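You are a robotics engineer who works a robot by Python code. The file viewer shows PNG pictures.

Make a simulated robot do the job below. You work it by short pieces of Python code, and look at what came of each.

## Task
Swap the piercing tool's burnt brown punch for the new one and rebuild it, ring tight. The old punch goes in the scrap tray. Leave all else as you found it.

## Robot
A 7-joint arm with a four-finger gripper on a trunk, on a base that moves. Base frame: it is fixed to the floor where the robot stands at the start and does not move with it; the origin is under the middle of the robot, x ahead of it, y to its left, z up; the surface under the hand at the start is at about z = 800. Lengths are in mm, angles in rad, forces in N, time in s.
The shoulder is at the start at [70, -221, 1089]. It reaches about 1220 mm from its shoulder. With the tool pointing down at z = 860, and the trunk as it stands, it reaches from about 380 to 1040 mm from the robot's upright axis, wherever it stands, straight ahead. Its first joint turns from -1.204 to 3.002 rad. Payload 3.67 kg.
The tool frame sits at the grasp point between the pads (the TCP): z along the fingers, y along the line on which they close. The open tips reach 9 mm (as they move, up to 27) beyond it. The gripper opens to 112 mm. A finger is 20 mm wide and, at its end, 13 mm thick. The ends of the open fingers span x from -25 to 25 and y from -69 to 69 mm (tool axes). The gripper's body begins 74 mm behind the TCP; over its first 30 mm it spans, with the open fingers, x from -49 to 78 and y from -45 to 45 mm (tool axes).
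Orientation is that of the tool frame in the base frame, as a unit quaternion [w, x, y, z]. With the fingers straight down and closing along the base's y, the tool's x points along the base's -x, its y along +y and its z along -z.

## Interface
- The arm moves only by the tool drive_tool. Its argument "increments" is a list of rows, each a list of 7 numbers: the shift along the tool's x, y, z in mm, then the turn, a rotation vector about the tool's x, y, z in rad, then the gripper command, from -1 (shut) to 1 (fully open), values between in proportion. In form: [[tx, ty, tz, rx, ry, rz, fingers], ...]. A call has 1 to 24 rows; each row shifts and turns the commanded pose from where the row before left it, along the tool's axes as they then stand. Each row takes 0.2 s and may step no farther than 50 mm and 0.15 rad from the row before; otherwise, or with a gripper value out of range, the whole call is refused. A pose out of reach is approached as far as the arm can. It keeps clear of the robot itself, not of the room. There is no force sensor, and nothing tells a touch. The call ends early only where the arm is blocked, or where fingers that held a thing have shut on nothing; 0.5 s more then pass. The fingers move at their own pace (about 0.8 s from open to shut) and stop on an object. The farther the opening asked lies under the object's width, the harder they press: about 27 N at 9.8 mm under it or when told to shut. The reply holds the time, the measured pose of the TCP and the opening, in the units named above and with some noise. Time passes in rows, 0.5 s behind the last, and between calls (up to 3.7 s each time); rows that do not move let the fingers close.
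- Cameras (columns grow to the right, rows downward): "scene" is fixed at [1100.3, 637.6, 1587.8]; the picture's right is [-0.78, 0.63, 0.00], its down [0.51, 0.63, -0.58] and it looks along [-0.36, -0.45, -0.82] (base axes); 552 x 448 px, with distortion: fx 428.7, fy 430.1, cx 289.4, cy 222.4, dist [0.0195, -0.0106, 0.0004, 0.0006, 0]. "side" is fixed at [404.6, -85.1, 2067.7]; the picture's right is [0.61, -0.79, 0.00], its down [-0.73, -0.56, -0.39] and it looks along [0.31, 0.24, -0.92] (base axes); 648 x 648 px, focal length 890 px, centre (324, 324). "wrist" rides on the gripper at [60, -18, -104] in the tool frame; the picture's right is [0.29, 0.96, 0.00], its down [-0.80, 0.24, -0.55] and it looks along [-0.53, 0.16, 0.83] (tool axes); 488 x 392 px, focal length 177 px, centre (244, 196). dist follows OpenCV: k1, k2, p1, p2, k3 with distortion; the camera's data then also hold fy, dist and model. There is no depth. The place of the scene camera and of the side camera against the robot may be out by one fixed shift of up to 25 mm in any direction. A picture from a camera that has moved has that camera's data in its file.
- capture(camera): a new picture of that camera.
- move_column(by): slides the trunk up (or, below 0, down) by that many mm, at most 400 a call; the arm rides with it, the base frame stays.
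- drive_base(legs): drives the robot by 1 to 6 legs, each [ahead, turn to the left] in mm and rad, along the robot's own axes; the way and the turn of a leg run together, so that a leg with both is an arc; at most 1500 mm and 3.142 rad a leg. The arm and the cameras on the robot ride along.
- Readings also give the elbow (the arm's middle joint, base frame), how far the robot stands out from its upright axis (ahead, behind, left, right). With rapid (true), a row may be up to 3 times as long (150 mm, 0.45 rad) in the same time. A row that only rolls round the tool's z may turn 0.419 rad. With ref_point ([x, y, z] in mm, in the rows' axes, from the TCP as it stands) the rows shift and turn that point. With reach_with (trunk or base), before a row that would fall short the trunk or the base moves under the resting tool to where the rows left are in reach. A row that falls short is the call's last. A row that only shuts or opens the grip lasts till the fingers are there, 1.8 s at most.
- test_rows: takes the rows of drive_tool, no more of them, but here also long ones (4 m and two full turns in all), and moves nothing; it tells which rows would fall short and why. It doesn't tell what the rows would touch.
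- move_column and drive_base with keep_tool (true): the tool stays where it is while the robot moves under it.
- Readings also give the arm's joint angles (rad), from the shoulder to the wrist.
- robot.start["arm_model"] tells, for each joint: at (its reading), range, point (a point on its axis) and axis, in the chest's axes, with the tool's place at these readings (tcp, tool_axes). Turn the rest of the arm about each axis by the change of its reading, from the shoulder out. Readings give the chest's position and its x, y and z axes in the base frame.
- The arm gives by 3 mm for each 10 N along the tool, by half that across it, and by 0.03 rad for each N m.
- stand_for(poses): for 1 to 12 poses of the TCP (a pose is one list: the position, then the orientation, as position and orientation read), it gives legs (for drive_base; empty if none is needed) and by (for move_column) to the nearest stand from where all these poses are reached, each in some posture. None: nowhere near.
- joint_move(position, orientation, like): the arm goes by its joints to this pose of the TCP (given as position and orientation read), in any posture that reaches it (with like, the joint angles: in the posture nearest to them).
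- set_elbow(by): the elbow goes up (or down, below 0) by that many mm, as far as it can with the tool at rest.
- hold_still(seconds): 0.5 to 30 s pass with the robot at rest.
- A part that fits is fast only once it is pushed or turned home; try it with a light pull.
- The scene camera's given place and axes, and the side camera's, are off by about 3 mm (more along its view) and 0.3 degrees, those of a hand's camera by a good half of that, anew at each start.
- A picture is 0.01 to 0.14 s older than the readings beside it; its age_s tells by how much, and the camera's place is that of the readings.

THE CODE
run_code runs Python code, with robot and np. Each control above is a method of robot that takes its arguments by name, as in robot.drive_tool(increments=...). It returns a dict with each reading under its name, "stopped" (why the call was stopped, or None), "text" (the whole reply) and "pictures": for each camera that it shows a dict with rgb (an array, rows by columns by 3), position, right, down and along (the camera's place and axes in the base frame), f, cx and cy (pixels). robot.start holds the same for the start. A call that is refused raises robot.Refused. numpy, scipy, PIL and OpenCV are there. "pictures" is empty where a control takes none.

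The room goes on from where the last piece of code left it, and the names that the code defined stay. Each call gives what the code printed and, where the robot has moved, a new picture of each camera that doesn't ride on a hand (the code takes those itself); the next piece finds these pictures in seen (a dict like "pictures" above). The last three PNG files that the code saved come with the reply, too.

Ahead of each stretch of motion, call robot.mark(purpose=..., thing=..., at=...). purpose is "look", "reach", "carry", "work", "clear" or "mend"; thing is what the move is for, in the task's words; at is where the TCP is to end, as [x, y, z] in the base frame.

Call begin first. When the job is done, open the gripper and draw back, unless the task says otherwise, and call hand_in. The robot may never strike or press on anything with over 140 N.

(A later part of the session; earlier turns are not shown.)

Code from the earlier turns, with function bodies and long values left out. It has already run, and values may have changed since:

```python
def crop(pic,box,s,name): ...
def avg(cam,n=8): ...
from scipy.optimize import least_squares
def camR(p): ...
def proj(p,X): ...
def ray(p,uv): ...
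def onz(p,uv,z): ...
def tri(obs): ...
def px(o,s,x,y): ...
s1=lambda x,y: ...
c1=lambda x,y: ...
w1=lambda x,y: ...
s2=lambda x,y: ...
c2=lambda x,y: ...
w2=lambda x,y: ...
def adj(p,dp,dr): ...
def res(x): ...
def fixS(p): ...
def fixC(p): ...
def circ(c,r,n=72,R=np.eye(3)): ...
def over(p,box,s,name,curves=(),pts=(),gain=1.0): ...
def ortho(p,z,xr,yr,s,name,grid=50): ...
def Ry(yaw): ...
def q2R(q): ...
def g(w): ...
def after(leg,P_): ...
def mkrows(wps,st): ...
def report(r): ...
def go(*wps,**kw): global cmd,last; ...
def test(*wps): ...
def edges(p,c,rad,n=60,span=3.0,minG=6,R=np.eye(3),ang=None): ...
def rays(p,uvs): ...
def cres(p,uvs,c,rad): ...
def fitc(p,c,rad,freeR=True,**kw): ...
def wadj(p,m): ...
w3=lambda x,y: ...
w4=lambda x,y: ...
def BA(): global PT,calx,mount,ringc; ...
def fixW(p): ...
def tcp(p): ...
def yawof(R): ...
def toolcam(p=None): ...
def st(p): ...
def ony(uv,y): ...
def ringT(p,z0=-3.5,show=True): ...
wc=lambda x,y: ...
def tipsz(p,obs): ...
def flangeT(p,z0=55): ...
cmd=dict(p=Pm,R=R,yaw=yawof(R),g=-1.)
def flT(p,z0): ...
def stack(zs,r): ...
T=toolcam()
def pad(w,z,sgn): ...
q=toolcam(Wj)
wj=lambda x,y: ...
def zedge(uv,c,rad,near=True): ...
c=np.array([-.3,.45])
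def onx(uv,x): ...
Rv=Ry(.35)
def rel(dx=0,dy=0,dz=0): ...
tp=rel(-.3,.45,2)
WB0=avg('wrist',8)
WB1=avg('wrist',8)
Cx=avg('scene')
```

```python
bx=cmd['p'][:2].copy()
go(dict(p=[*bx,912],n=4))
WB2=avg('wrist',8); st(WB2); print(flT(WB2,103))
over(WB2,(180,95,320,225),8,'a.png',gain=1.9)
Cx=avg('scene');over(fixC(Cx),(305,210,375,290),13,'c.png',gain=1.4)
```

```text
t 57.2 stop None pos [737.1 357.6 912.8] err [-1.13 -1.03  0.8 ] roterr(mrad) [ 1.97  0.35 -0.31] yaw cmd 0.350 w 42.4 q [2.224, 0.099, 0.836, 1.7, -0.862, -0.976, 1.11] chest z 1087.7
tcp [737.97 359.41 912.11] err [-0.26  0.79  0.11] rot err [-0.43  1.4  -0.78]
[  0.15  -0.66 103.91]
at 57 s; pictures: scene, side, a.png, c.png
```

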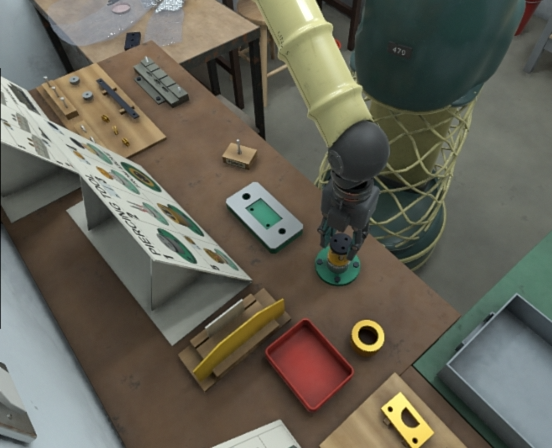

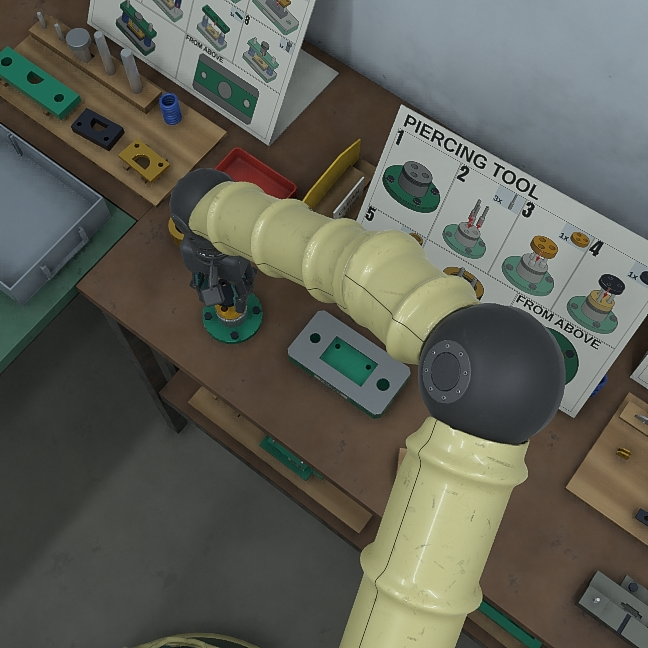

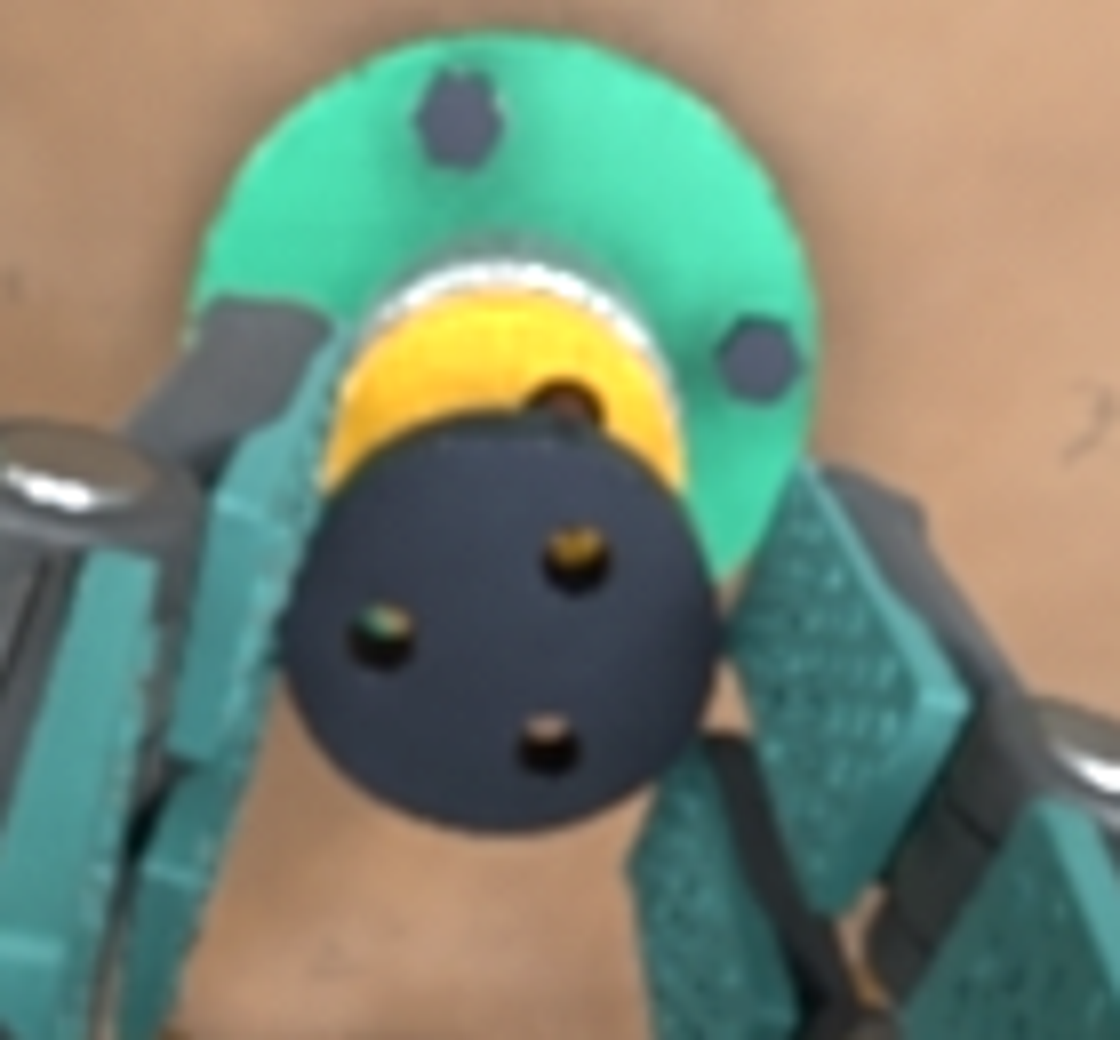

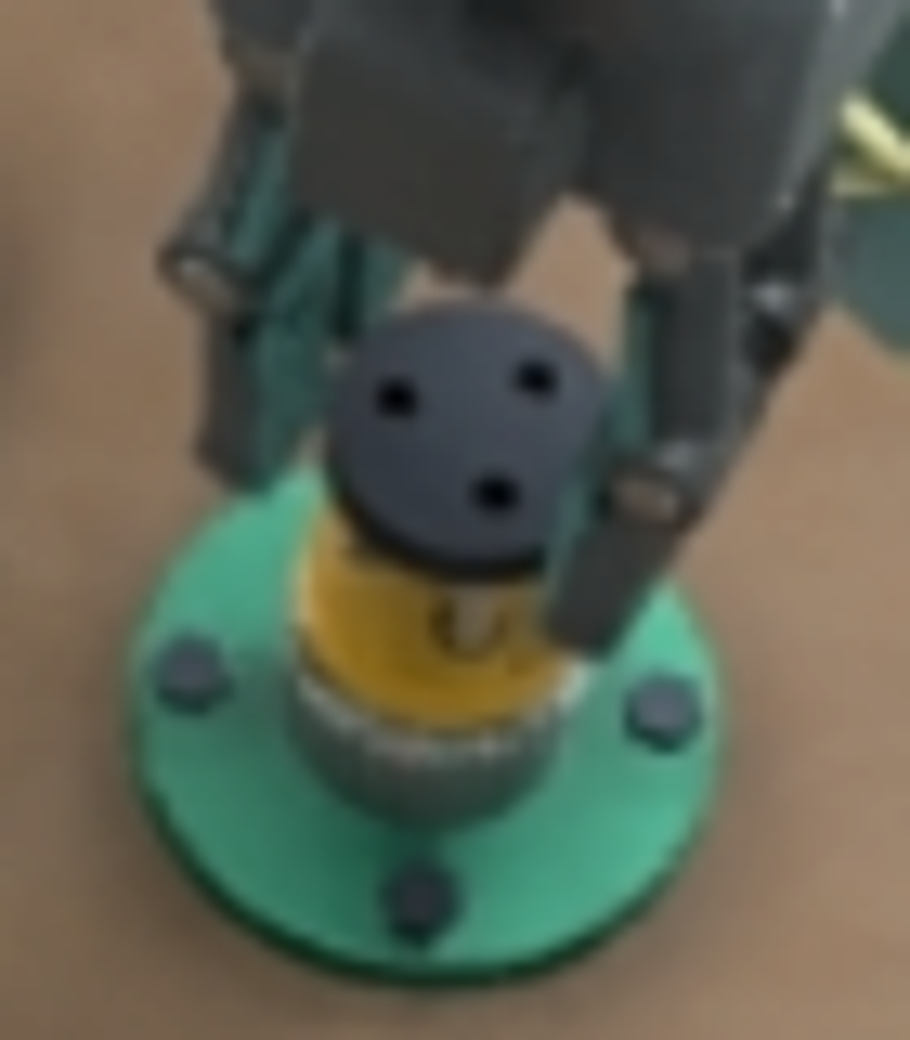

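```python
BP=np.array([738,484.])
robot.mark(purpose='carry',thing='black disc',at=[*BP,828.5])
go(dict(p=[738.2,366,922],n=1),dict(p=[738,440,910],n=2),dict(p=[738,478,872],n=2),dict(p=[*BP,836],n=2),dict(p=[*BP,828.3],n=2))
WB3=avg('wrist',8); st(WB3)
over(WB3,(180,110,320,240),8,'a.png',gain=1.9)
Cx=avg('scene');Sx=avg('side')
cv=stack([854,842],21.6)
over(fixS(Sx),(200,275,264,339),16,'c.png',cv,gain=1.5)
```

```text
t 59.1 stop None pos [736.4 482.8 831.2] err [-1.6 -1.2  2.9] roterr(mrad) [ 1.97  0.35 -0.31] yaw cmd 0.350 w 42.4 q [2.035, -0.12, 0.846, 1.403, -0.859, -0.99, 1.114] chest z 1087.5
tcp [737.94 484.25 830.69] err [-0.06  0.25  2.39] rot err [-1.51  1.05 -1.87]
at 59 s; pictures: scene, side, a.png, c.png
```

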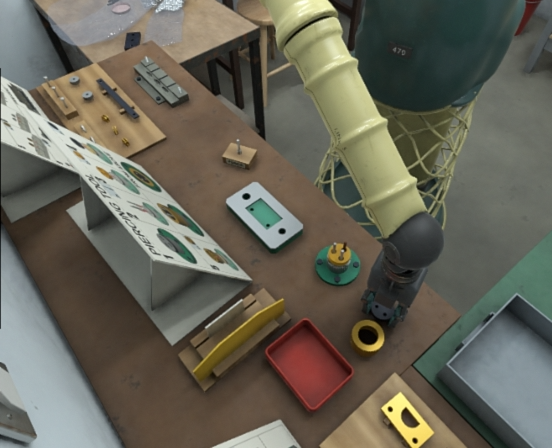

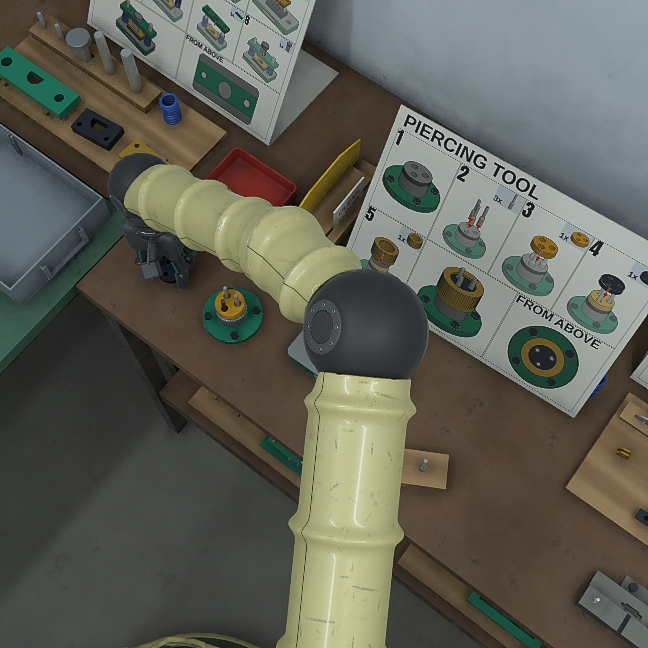

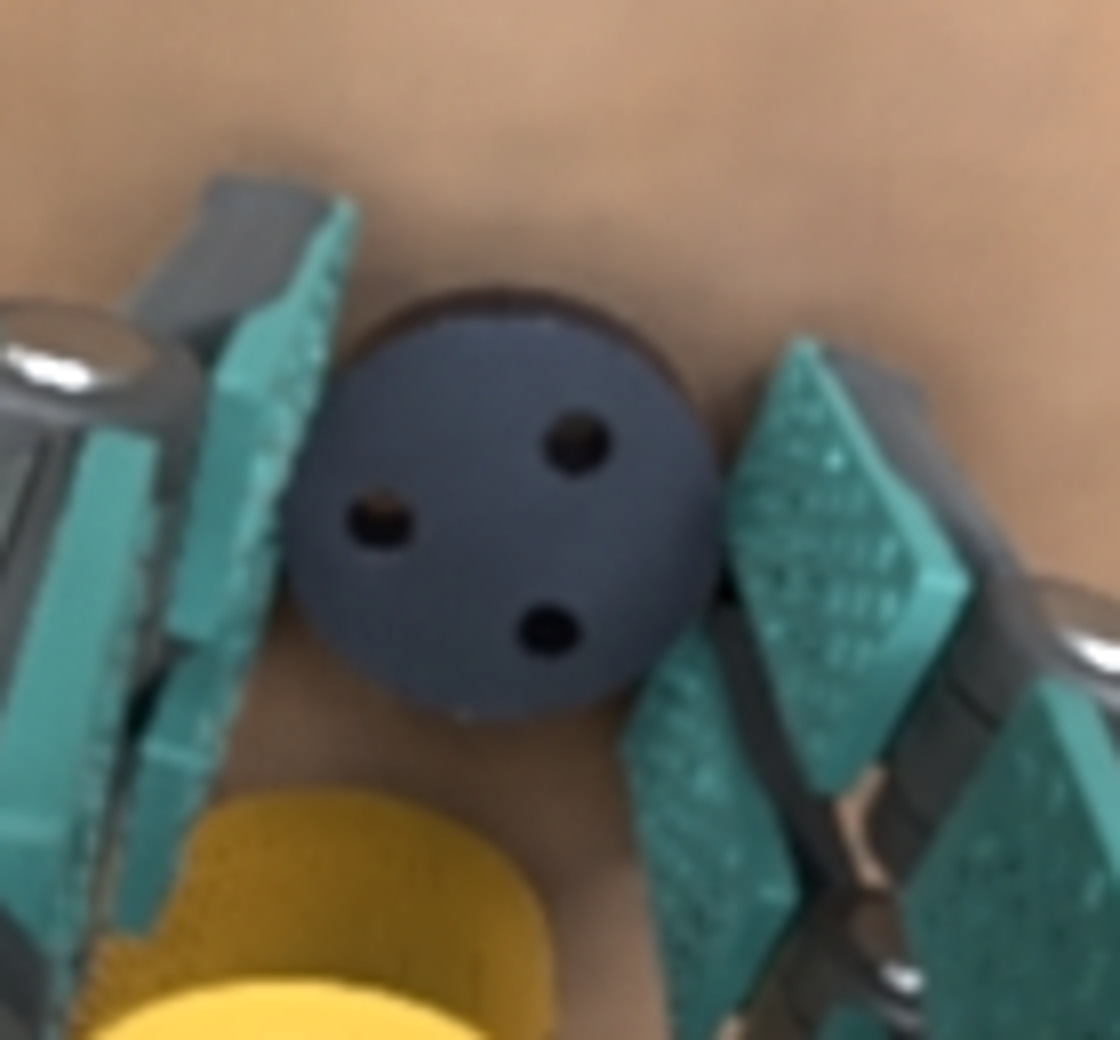

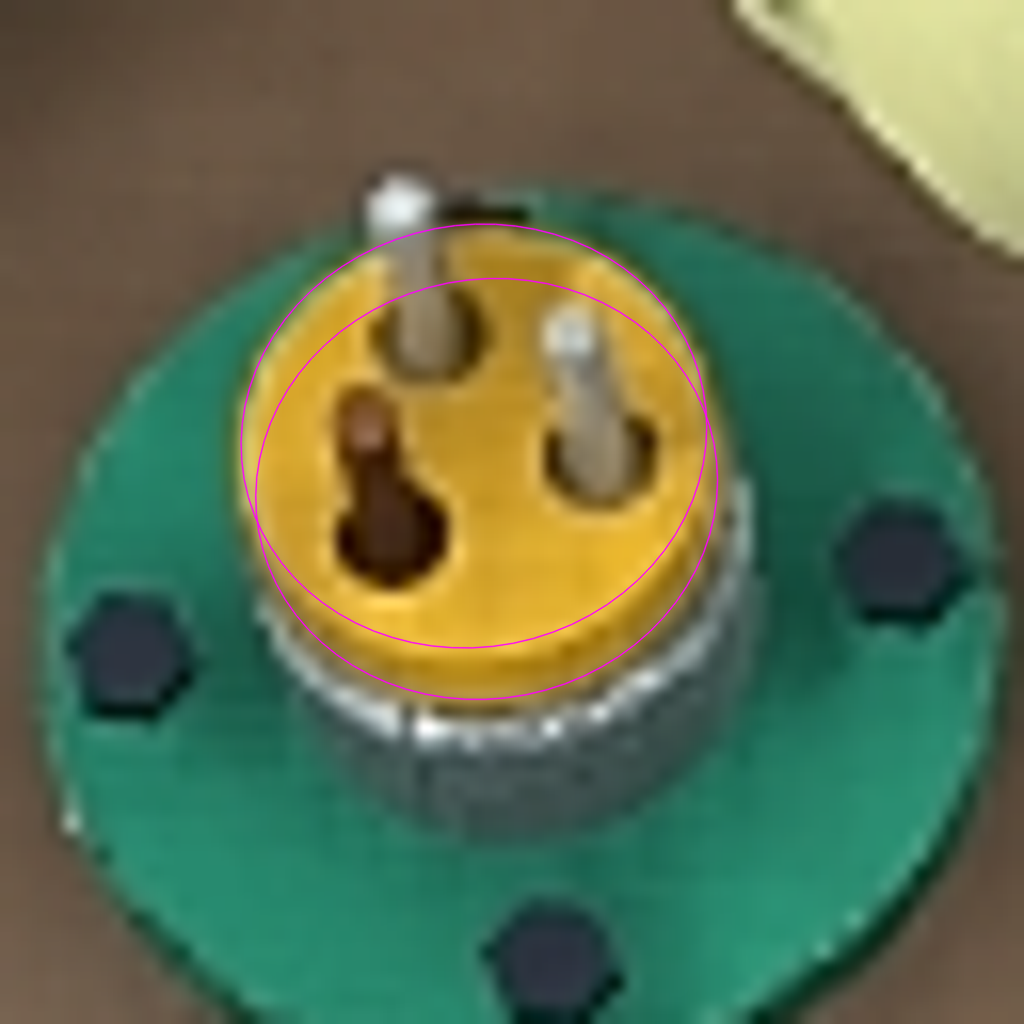

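```python
robot.mark(purpose='clear',thing='black disc',at=[*BP,830])
go(dict(p=[*BP,830],n=1),dict(w=55,n=1))
WB4=avg('wrist',8); st(WB4)
robot.mark(purpose='reach',thing='orange disc of the piercing tool',at=[*bx,871])
go(dict(p=[*BP,858],n=1),dict(p=[738,468,898],n=1),dict(p=[738,390,922],n=2),dict(p=[738.2,364,914],n=1),dict(p=[*bx,895],n=1),dict(p=[*bx,871],n=2))
WO=avg('wrist',8); st(WO); print(flT(WO,62))
q=toolcam(WO)
for z in (17,19,21): print(z,fitc(q,[0,0,z],21.6,span=2,ang=(1.1,4.6))[:2])
over(WB4,(180,110,320,240),8,'a.png',gain=1.9)
over(WO,(180,110,320,240),8,'b.png',gain=1.3)
```

```text
t 59.8 stop None pos [736.5 482.8 830.9] err [-1.5 -1.2  0.9] roterr(mrad) [ 1.97  0.35 -0.31] yaw cmd 0.350 w 54.6 q [2.035, -0.12, 0.846, 1.403, -0.859, -0.988, 1.112] chest z 1087.4
tcp [738.11 484.16 830.38] err [0.11 0.16 0.38] rot err [-1.43  1.31 -1.83]
t 61.9 stop None pos [735.7 357.  871.3] err [-2.53 -1.63  0.3 ] roterr(mrad) [ 1.97  0.35 -0.31] yaw cmd 0.350 w 54.6 q [2.178, 0.084, 0.812, 1.707, -0.904, -0.925, 1.136] chest z 1087.6
tcp [737.75 357.48 872.69] err [-0.48 -1.15  1.69] rot err [-1.03  1.43 -0.31]
[-0.38 -0.41 61.9 ]
17 (array([ 1.15, -0.69, 17.  ]), np.float64(21.73478563039695))
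19 (array([ 0.17, -0.41, 19.  ]), np.float64(22.09789022180449))
21 (array([-0.81, -0.15, 21.  ]), np.float64(22.468574530082254))
at 62 s; pictures: scene, side, a.png, b.png
```

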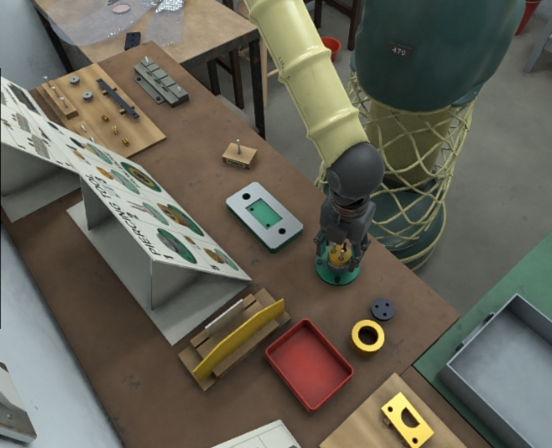

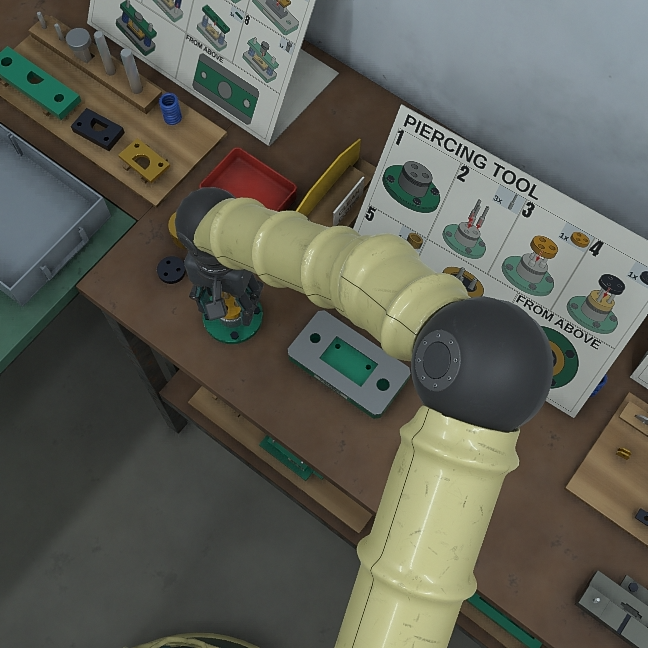

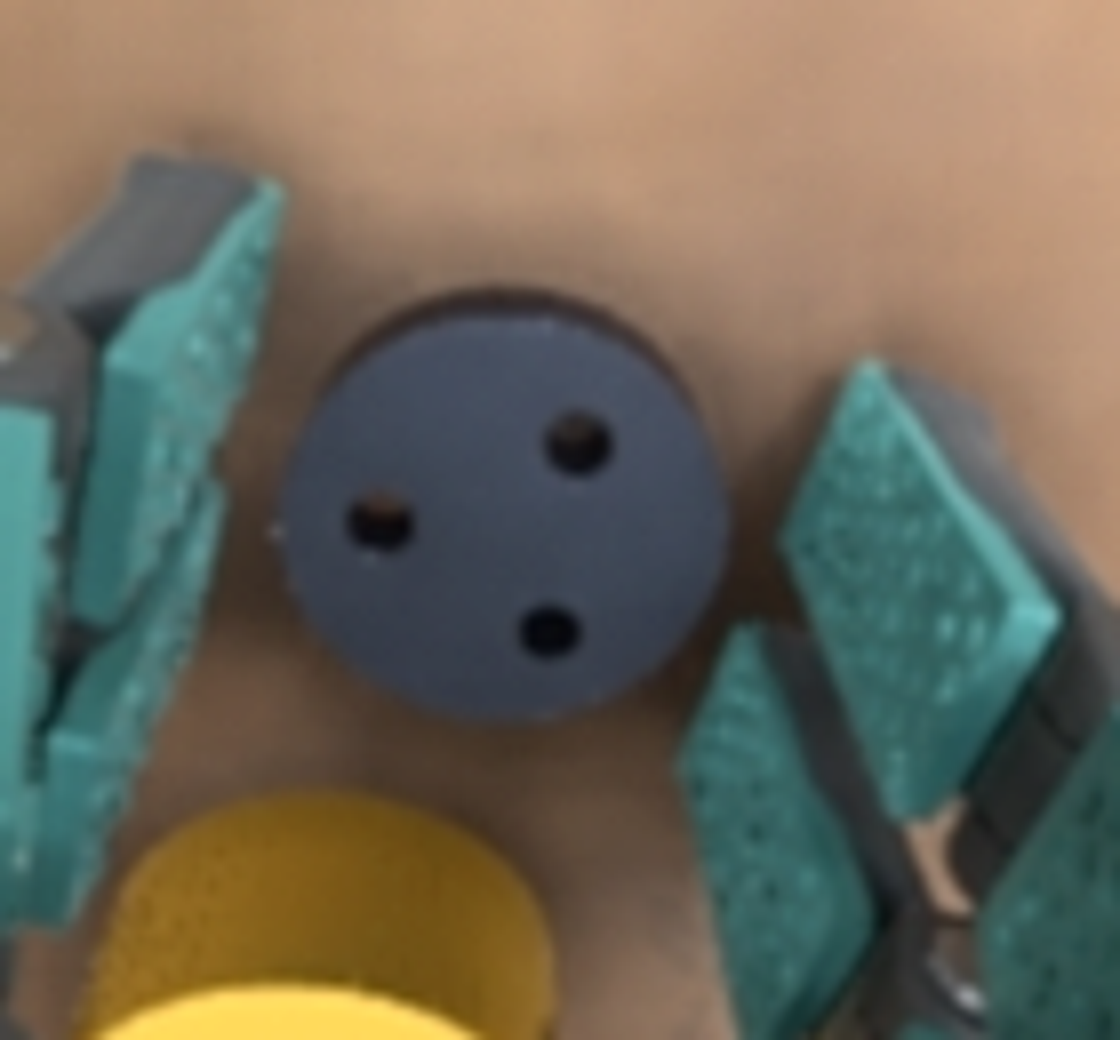

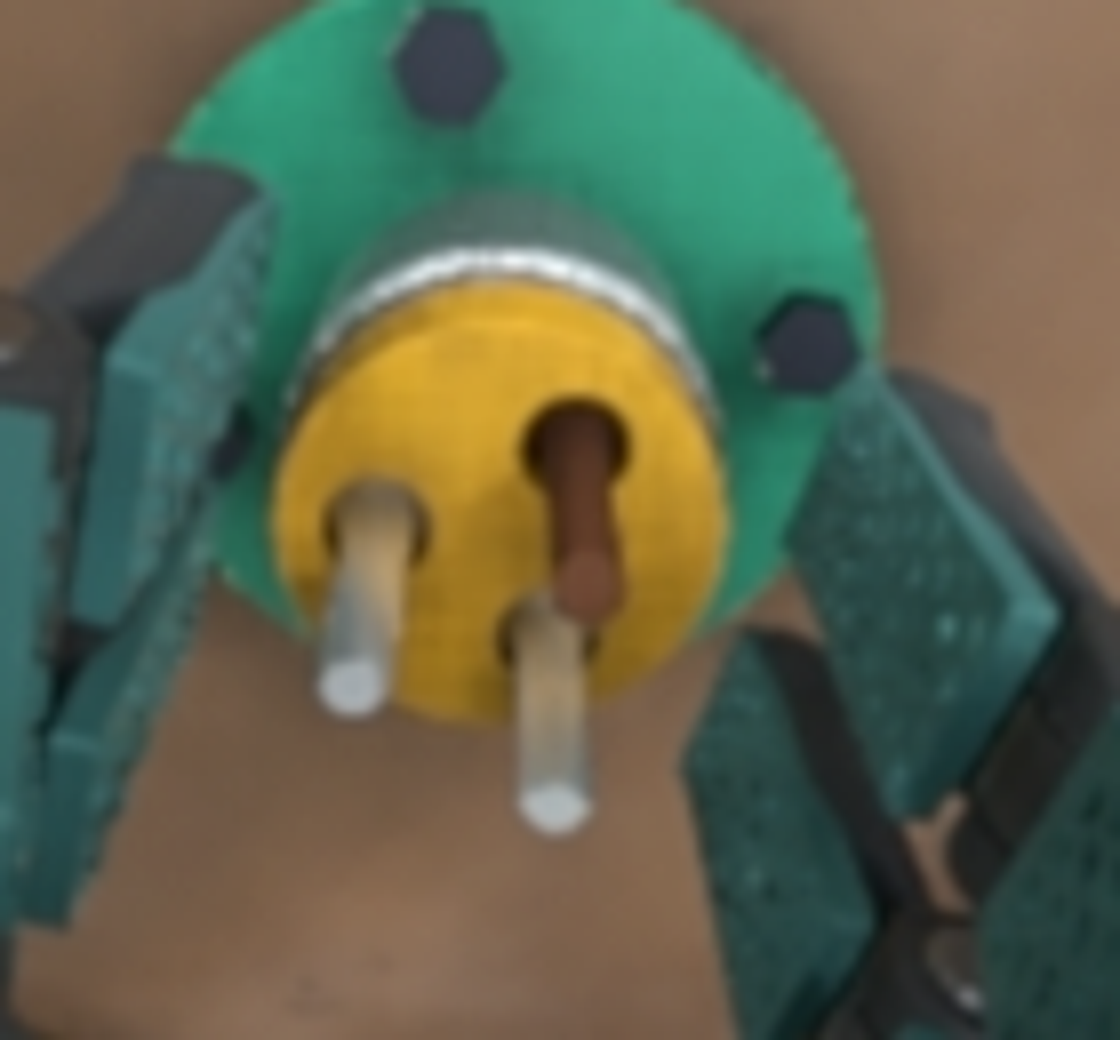

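```python
tp=rel(-.3,-.35,2)
go(dict(p=tp,n=1,w=50),dict(w=0,n=1))
WO0=avg('wrist',8); st(WO0); print(flT(WO0,60.5)); ox=cmd['p'][:2].copy()
OP=np.array([676,462.])
robot.mark(purpose='carry',thing='orange disc',at=[*OP,831])
go(dict(p=rel(dz=-12),n=3))
WO1=avg('wrist',8); st(WO1); print(flT(WO1,72))
over(WO0,(180,110,320,240),8,'a.png',gain=1.3)
over(WO1,(180,110,320,240),8,'b.png',gain=1.3)
Cx=avg('scene');over(fixC(Cx),(305,215,375,295),13,'c.png',pts=[PT['pA'],PT['pB'],PT['pBrown']],gain=1.4)
```

```text
t 62.9 stop None pos [736.7 356.9 870.2] err [-1.93 -1.5   1.2 ] roterr(mrad) [ 1.97  0.35 -0.31] yaw cmd 0.350 w 42.6 q [2.176, 0.084, 0.81, 1.705, -0.904, -0.922, 1.134] chest z 1087.6
tcp [736.2  358.23 870.84] err [-2.43 -0.17  1.84] rot err [ 0.04  3.24 -1.42]
[-0.46 -0.45 61.36]
t 63.9 stop None pos [737.2 357.  881.1] err [-1.43 -1.4   0.1 ] roterr(mrad) [ 1.62  2.32 -0.31] yaw cmd 0.350 w 42.6 q [2.19, 0.089, 0.815, 1.705, -0.892, -0.934, 1.126] chest z 1087.6
tcp [738.15 356.89 881.16] err [-0.48 -1.51  0.16] rot err [1.63 2.05 0.48]
[-0.04  0.25 72.47]
at 64 s; pictures: scene, side, a.png, b.png, c.png
```

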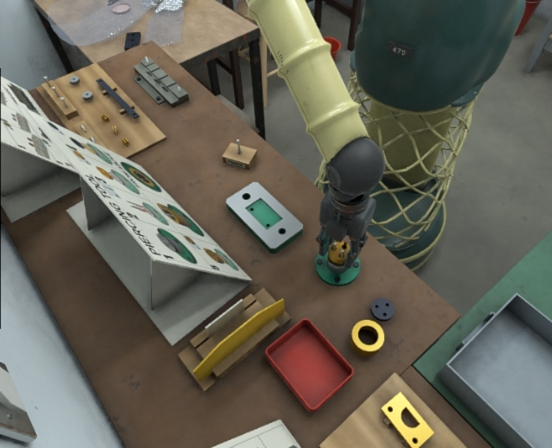

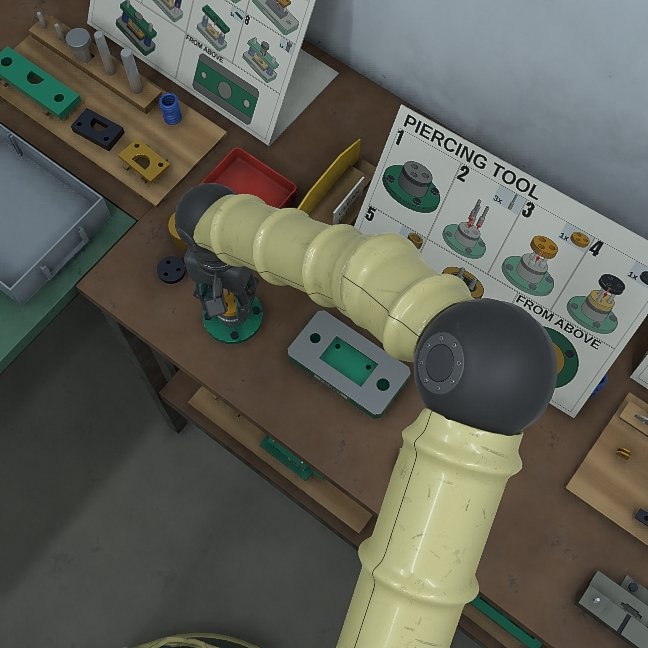

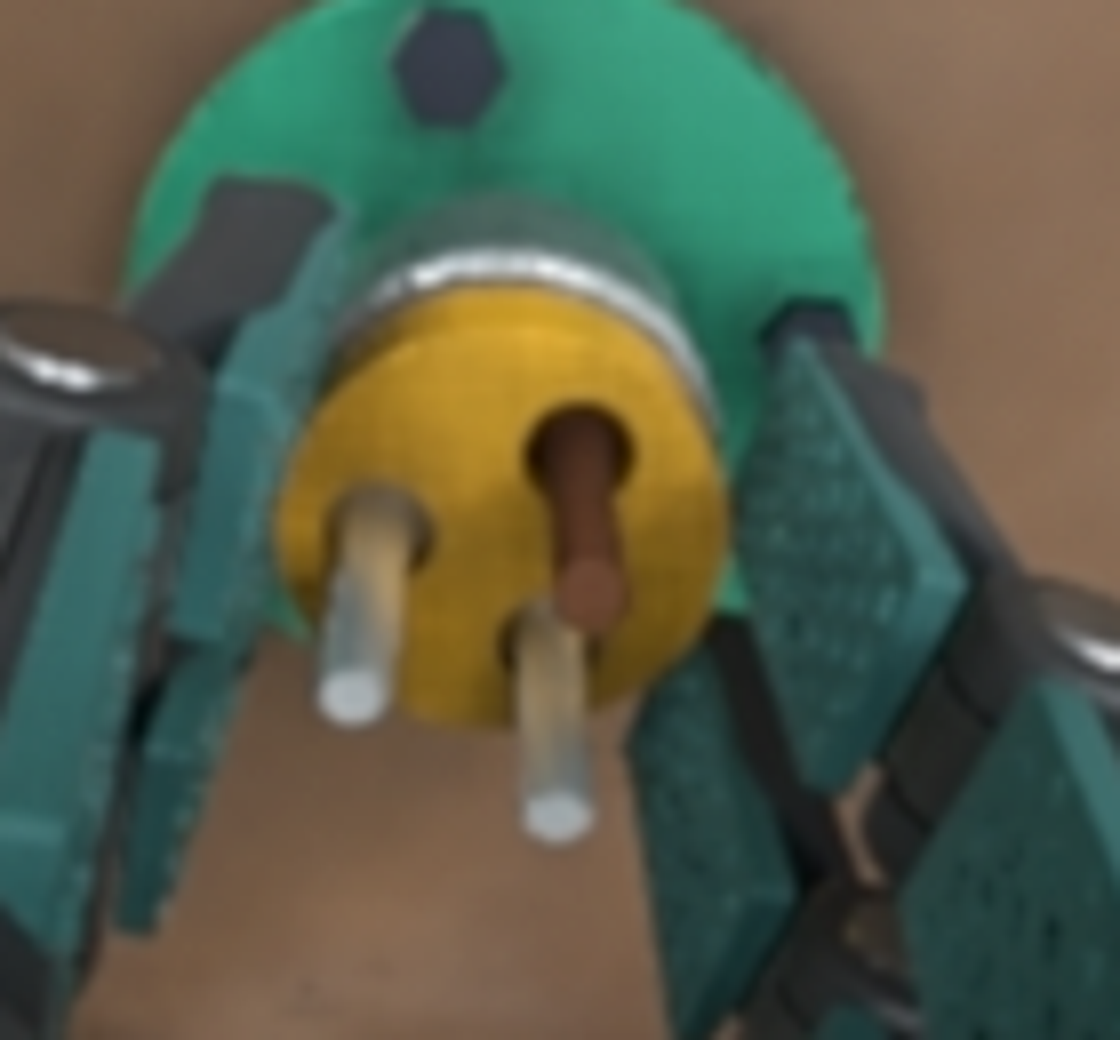

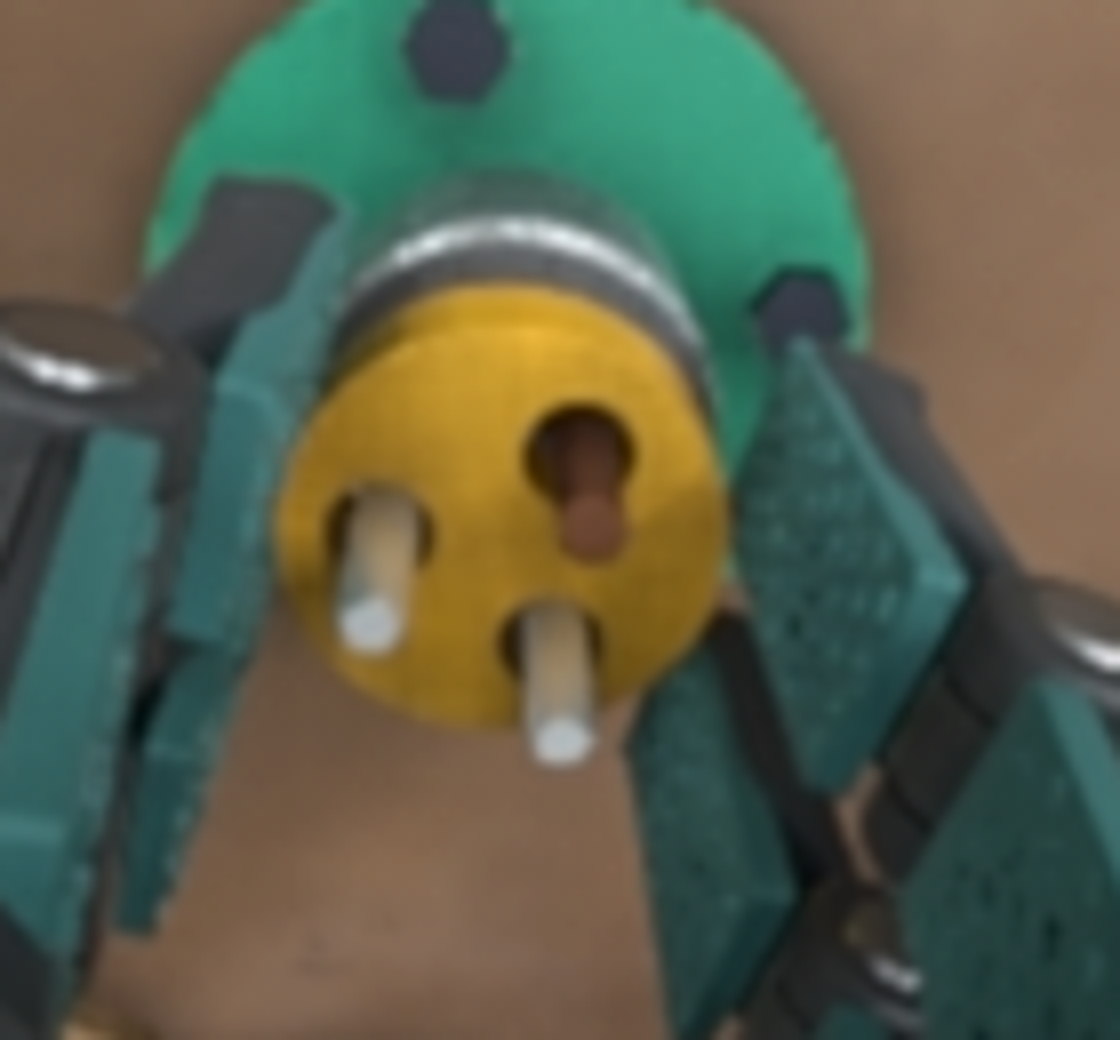

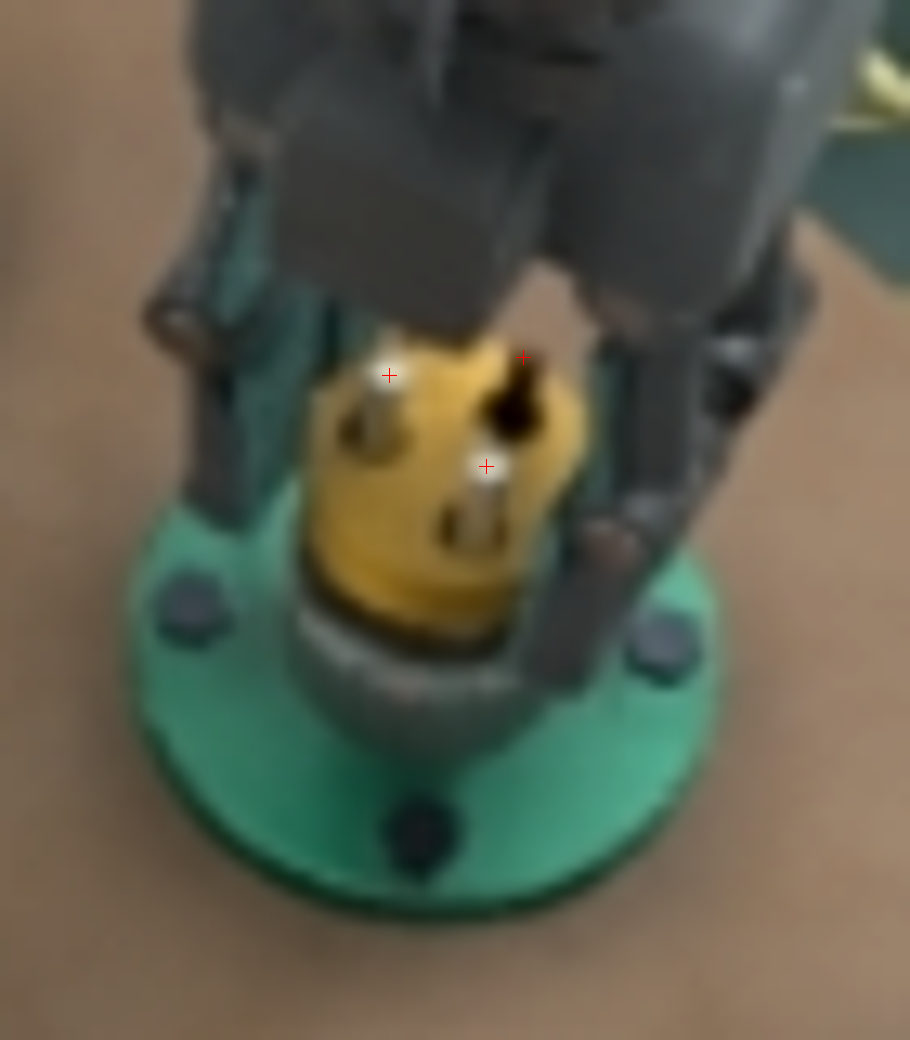

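```python
go(dict(p=[*ox,918],n=3),dict(p=[734,366,926],n=1),dict(p=[695,430,912],n=2),dict(p=[679,457,875],n=2),dict(p=[*OP,839],n=2),dict(p=[*OP,830.5],n=2))
WO3=avg('wrist',8); st(WO3)
over(WO3,(180,110,320,240),8,'a.png',gain=1.3)
Cx=avg('scene');Sx=avg('side'); Sbare,Cbare=Sx,Cx
cv=stack([840],22)
over(fixS(Sx),(200,275,264,339),16,'b.png',cv,gain=1.7)
over(fixC(Cx),(315,230,365,280),20,'c.png',cv,gain=1.5)
```

```text
t 66.7 stop None pos [674.9 460.9 831.7] err [-1.1 -1.1  1.2] roterr(mrad) [-0.35  1.97 -0.31] yaw cmd 0.350 w 42.6 q [2.108, -0.119, 0.848, 1.578, -0.873, -0.906, 1.227] chest z 1087.6
tcp [676.02 462.33 830.11] err [ 0.02  0.33 -0.39] rot err [-0.74  1.31 -1.92]
at 67 s; pictures: scene, side, a.png, b.png, c.png
```

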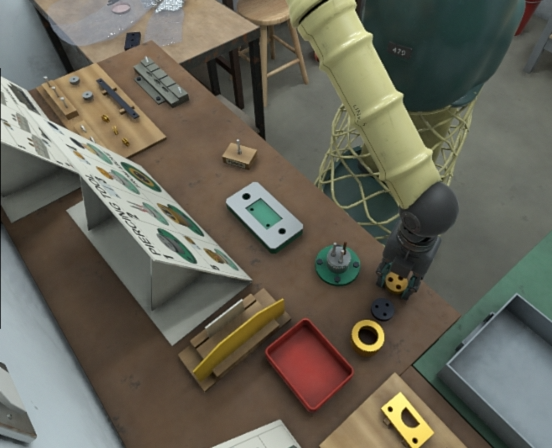

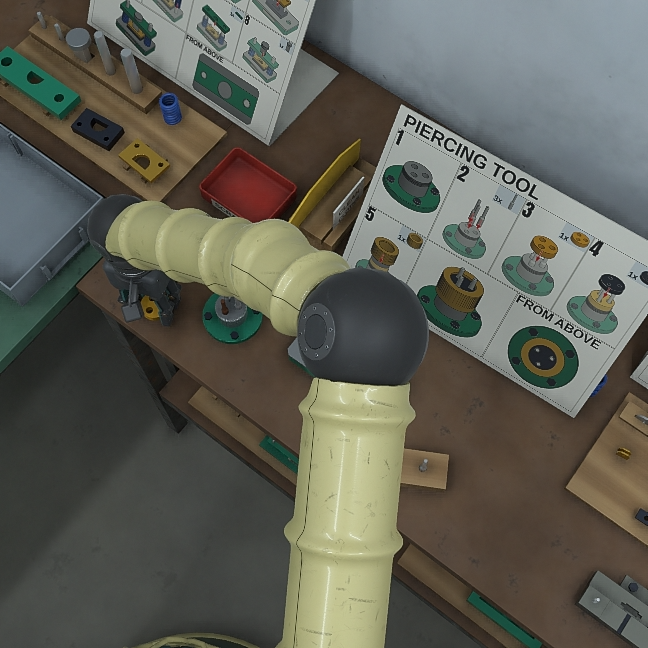

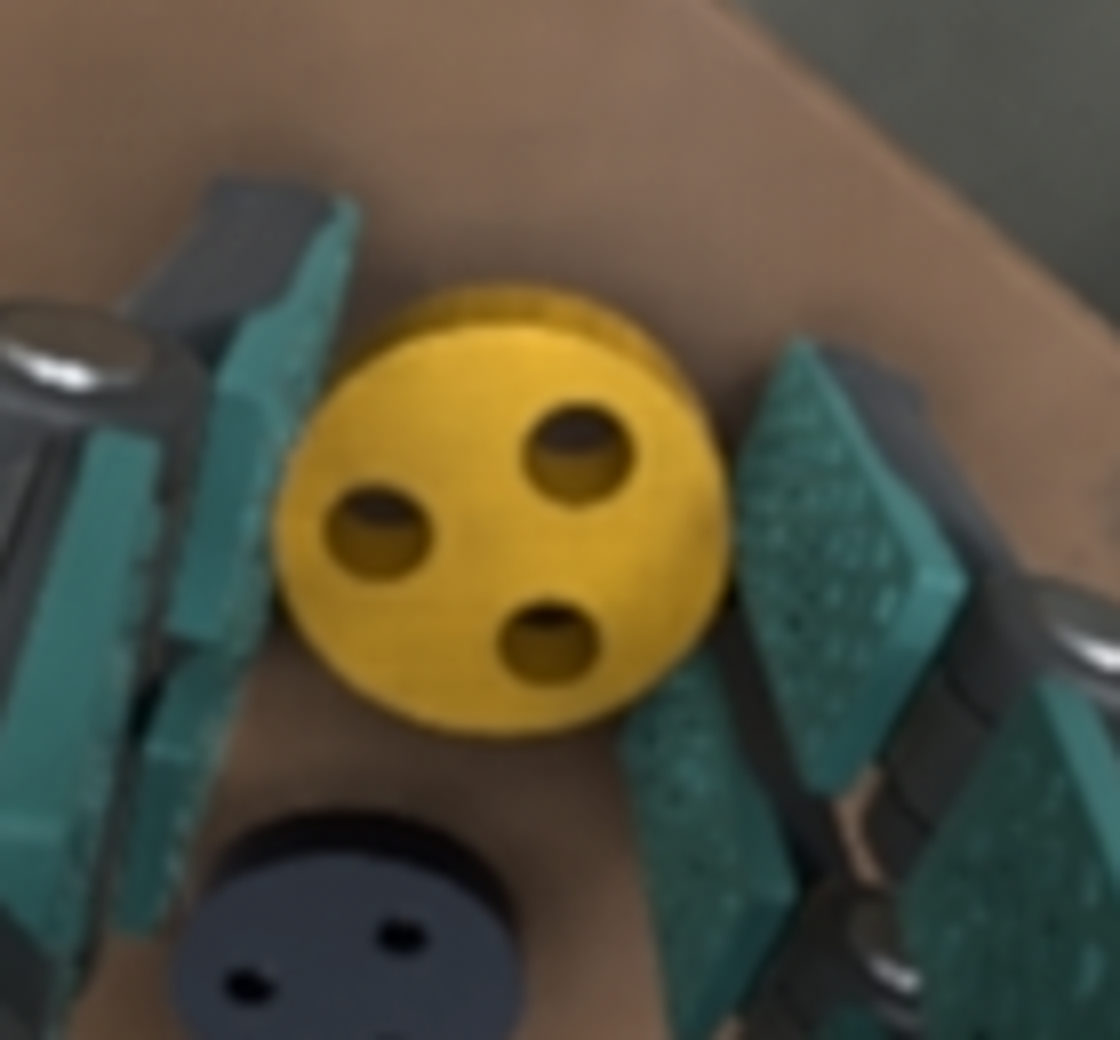

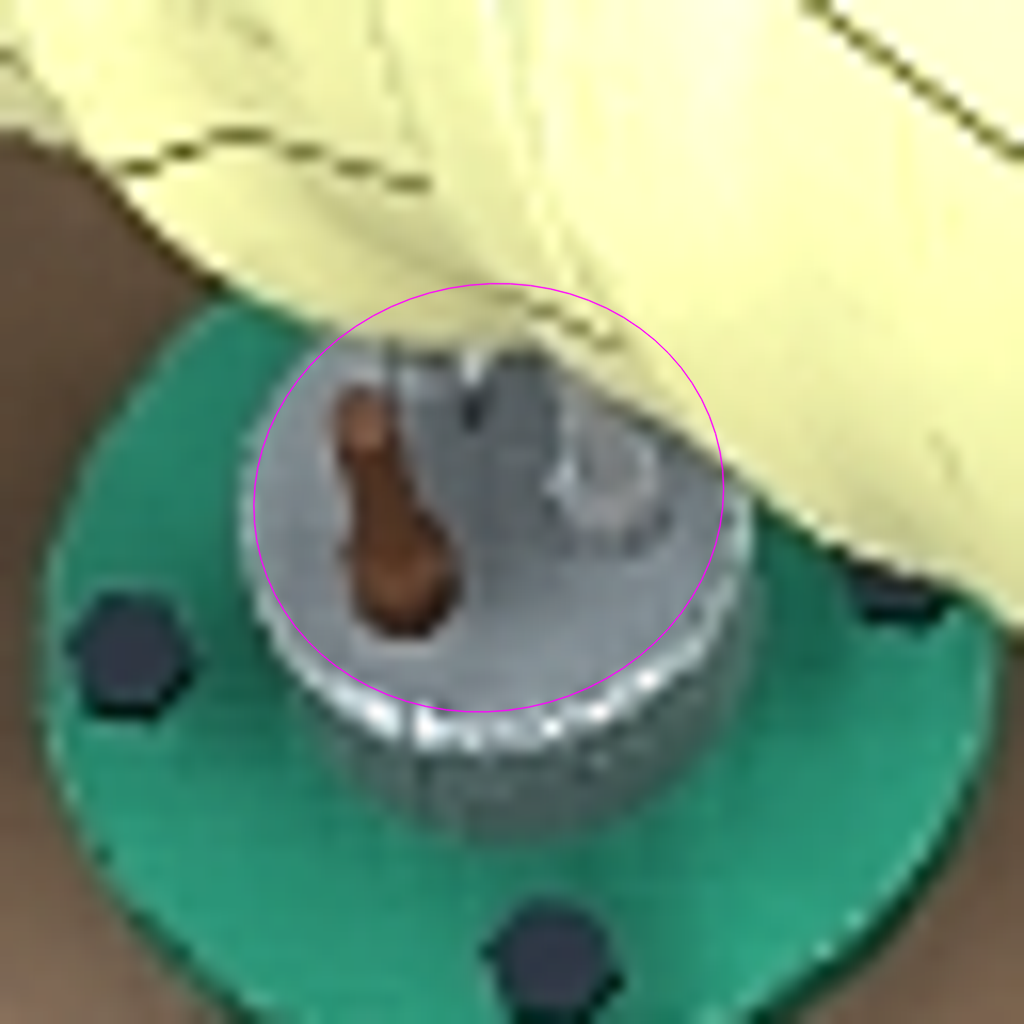

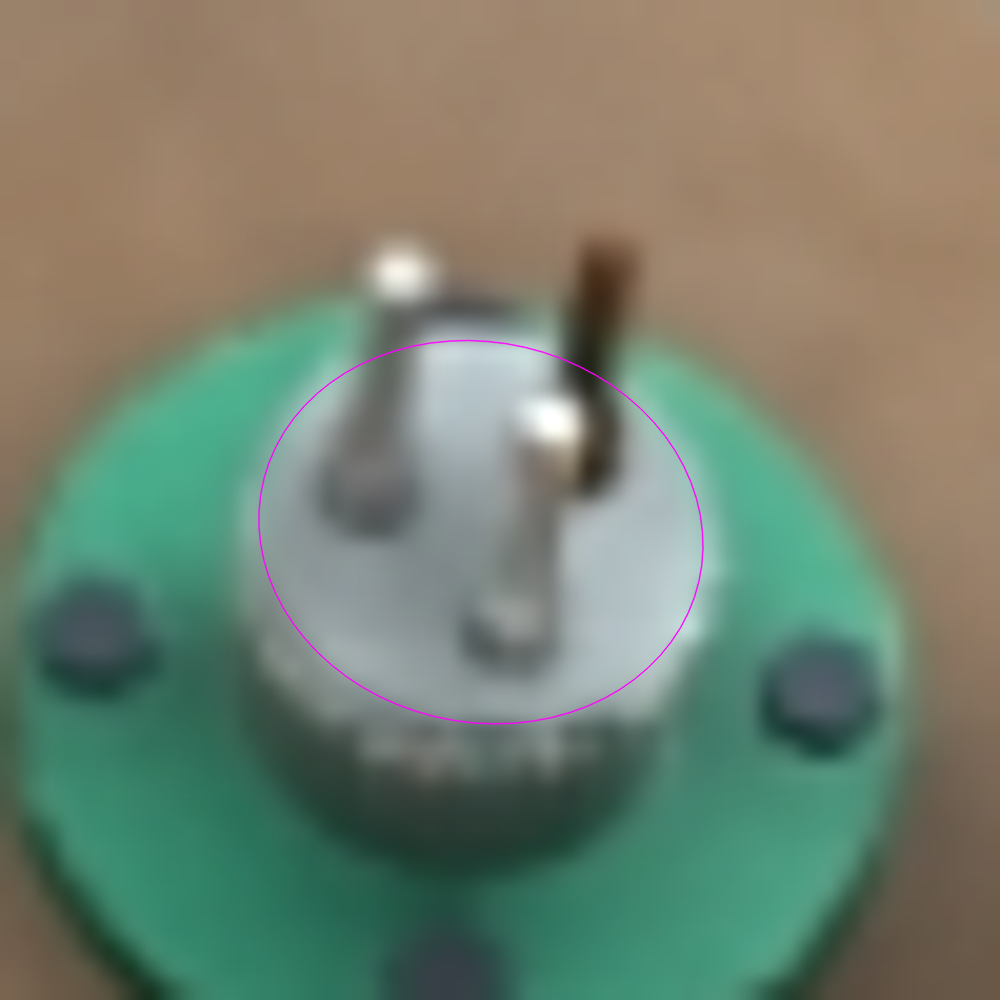

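```python
robot.mark(purpose='clear',thing='orange disc',at=[*OP,830.5])
go(dict(w=55,n=1))
WO4=avg('wrist',8); st(WO4)
PP=np.array([708.5,357.9]); PI=np.pi
robot.mark(purpose='reach',thing='burnt brown punch',at=[*PP,884])
w=[dict(p=[*OP,852],n=1),dict(p=[676,452,895],yaw=.94,n=4),dict(p=[682,425,920],yaw=1.53,n=4,w=42,ramp=True),dict(p=[704,364,922],yaw=2.71,n=8,w=26,ramp=True),dict(p=[*PP,912],yaw=PI,n=3)]
test(*w); go(*w)
WP=avg('wrist',8); st(WP)
over(WP,(170,60,330,220),7,'a.png',gain=1.4)
over(WO4,(180,110,320,240),8,'b.png',gain=1.3)
```

```text
t 67.2 stop None pos [676.3 459.8 829.4] err [ 0.3 -2.2 -1.1] roterr(mrad) [ 1.62  2.32 -0.31] yaw cmd 0.350 w 54.9 q [2.107, -0.119, 0.848, 1.578, -0.873, -0.904, 1.227] chest z 1087.6
tcp [676.93 461.55 830.28] err [ 0.93 -0.45 -0.22] rot err [ 1.76  1.68 -0.59]
20 every row is in reach
t 71.8 stop None pos [707.1 357.1 913.4] err [-1.4 -0.8  1.4] roterr(mrad) [ 4.  2. -2.] yaw cmd 3.142 w 25.7 q [1.943, 0.272, 1.222, 1.761, -1.251, -1.274, -1.422] chest z 1087.6
tcp [706.37 357.38 912.26] err [-2.13 -0.52  0.26] rot err [ 4.84  0.75 -3.  ]
at 72 s; pictures: scene, side, a.png, b.png
```

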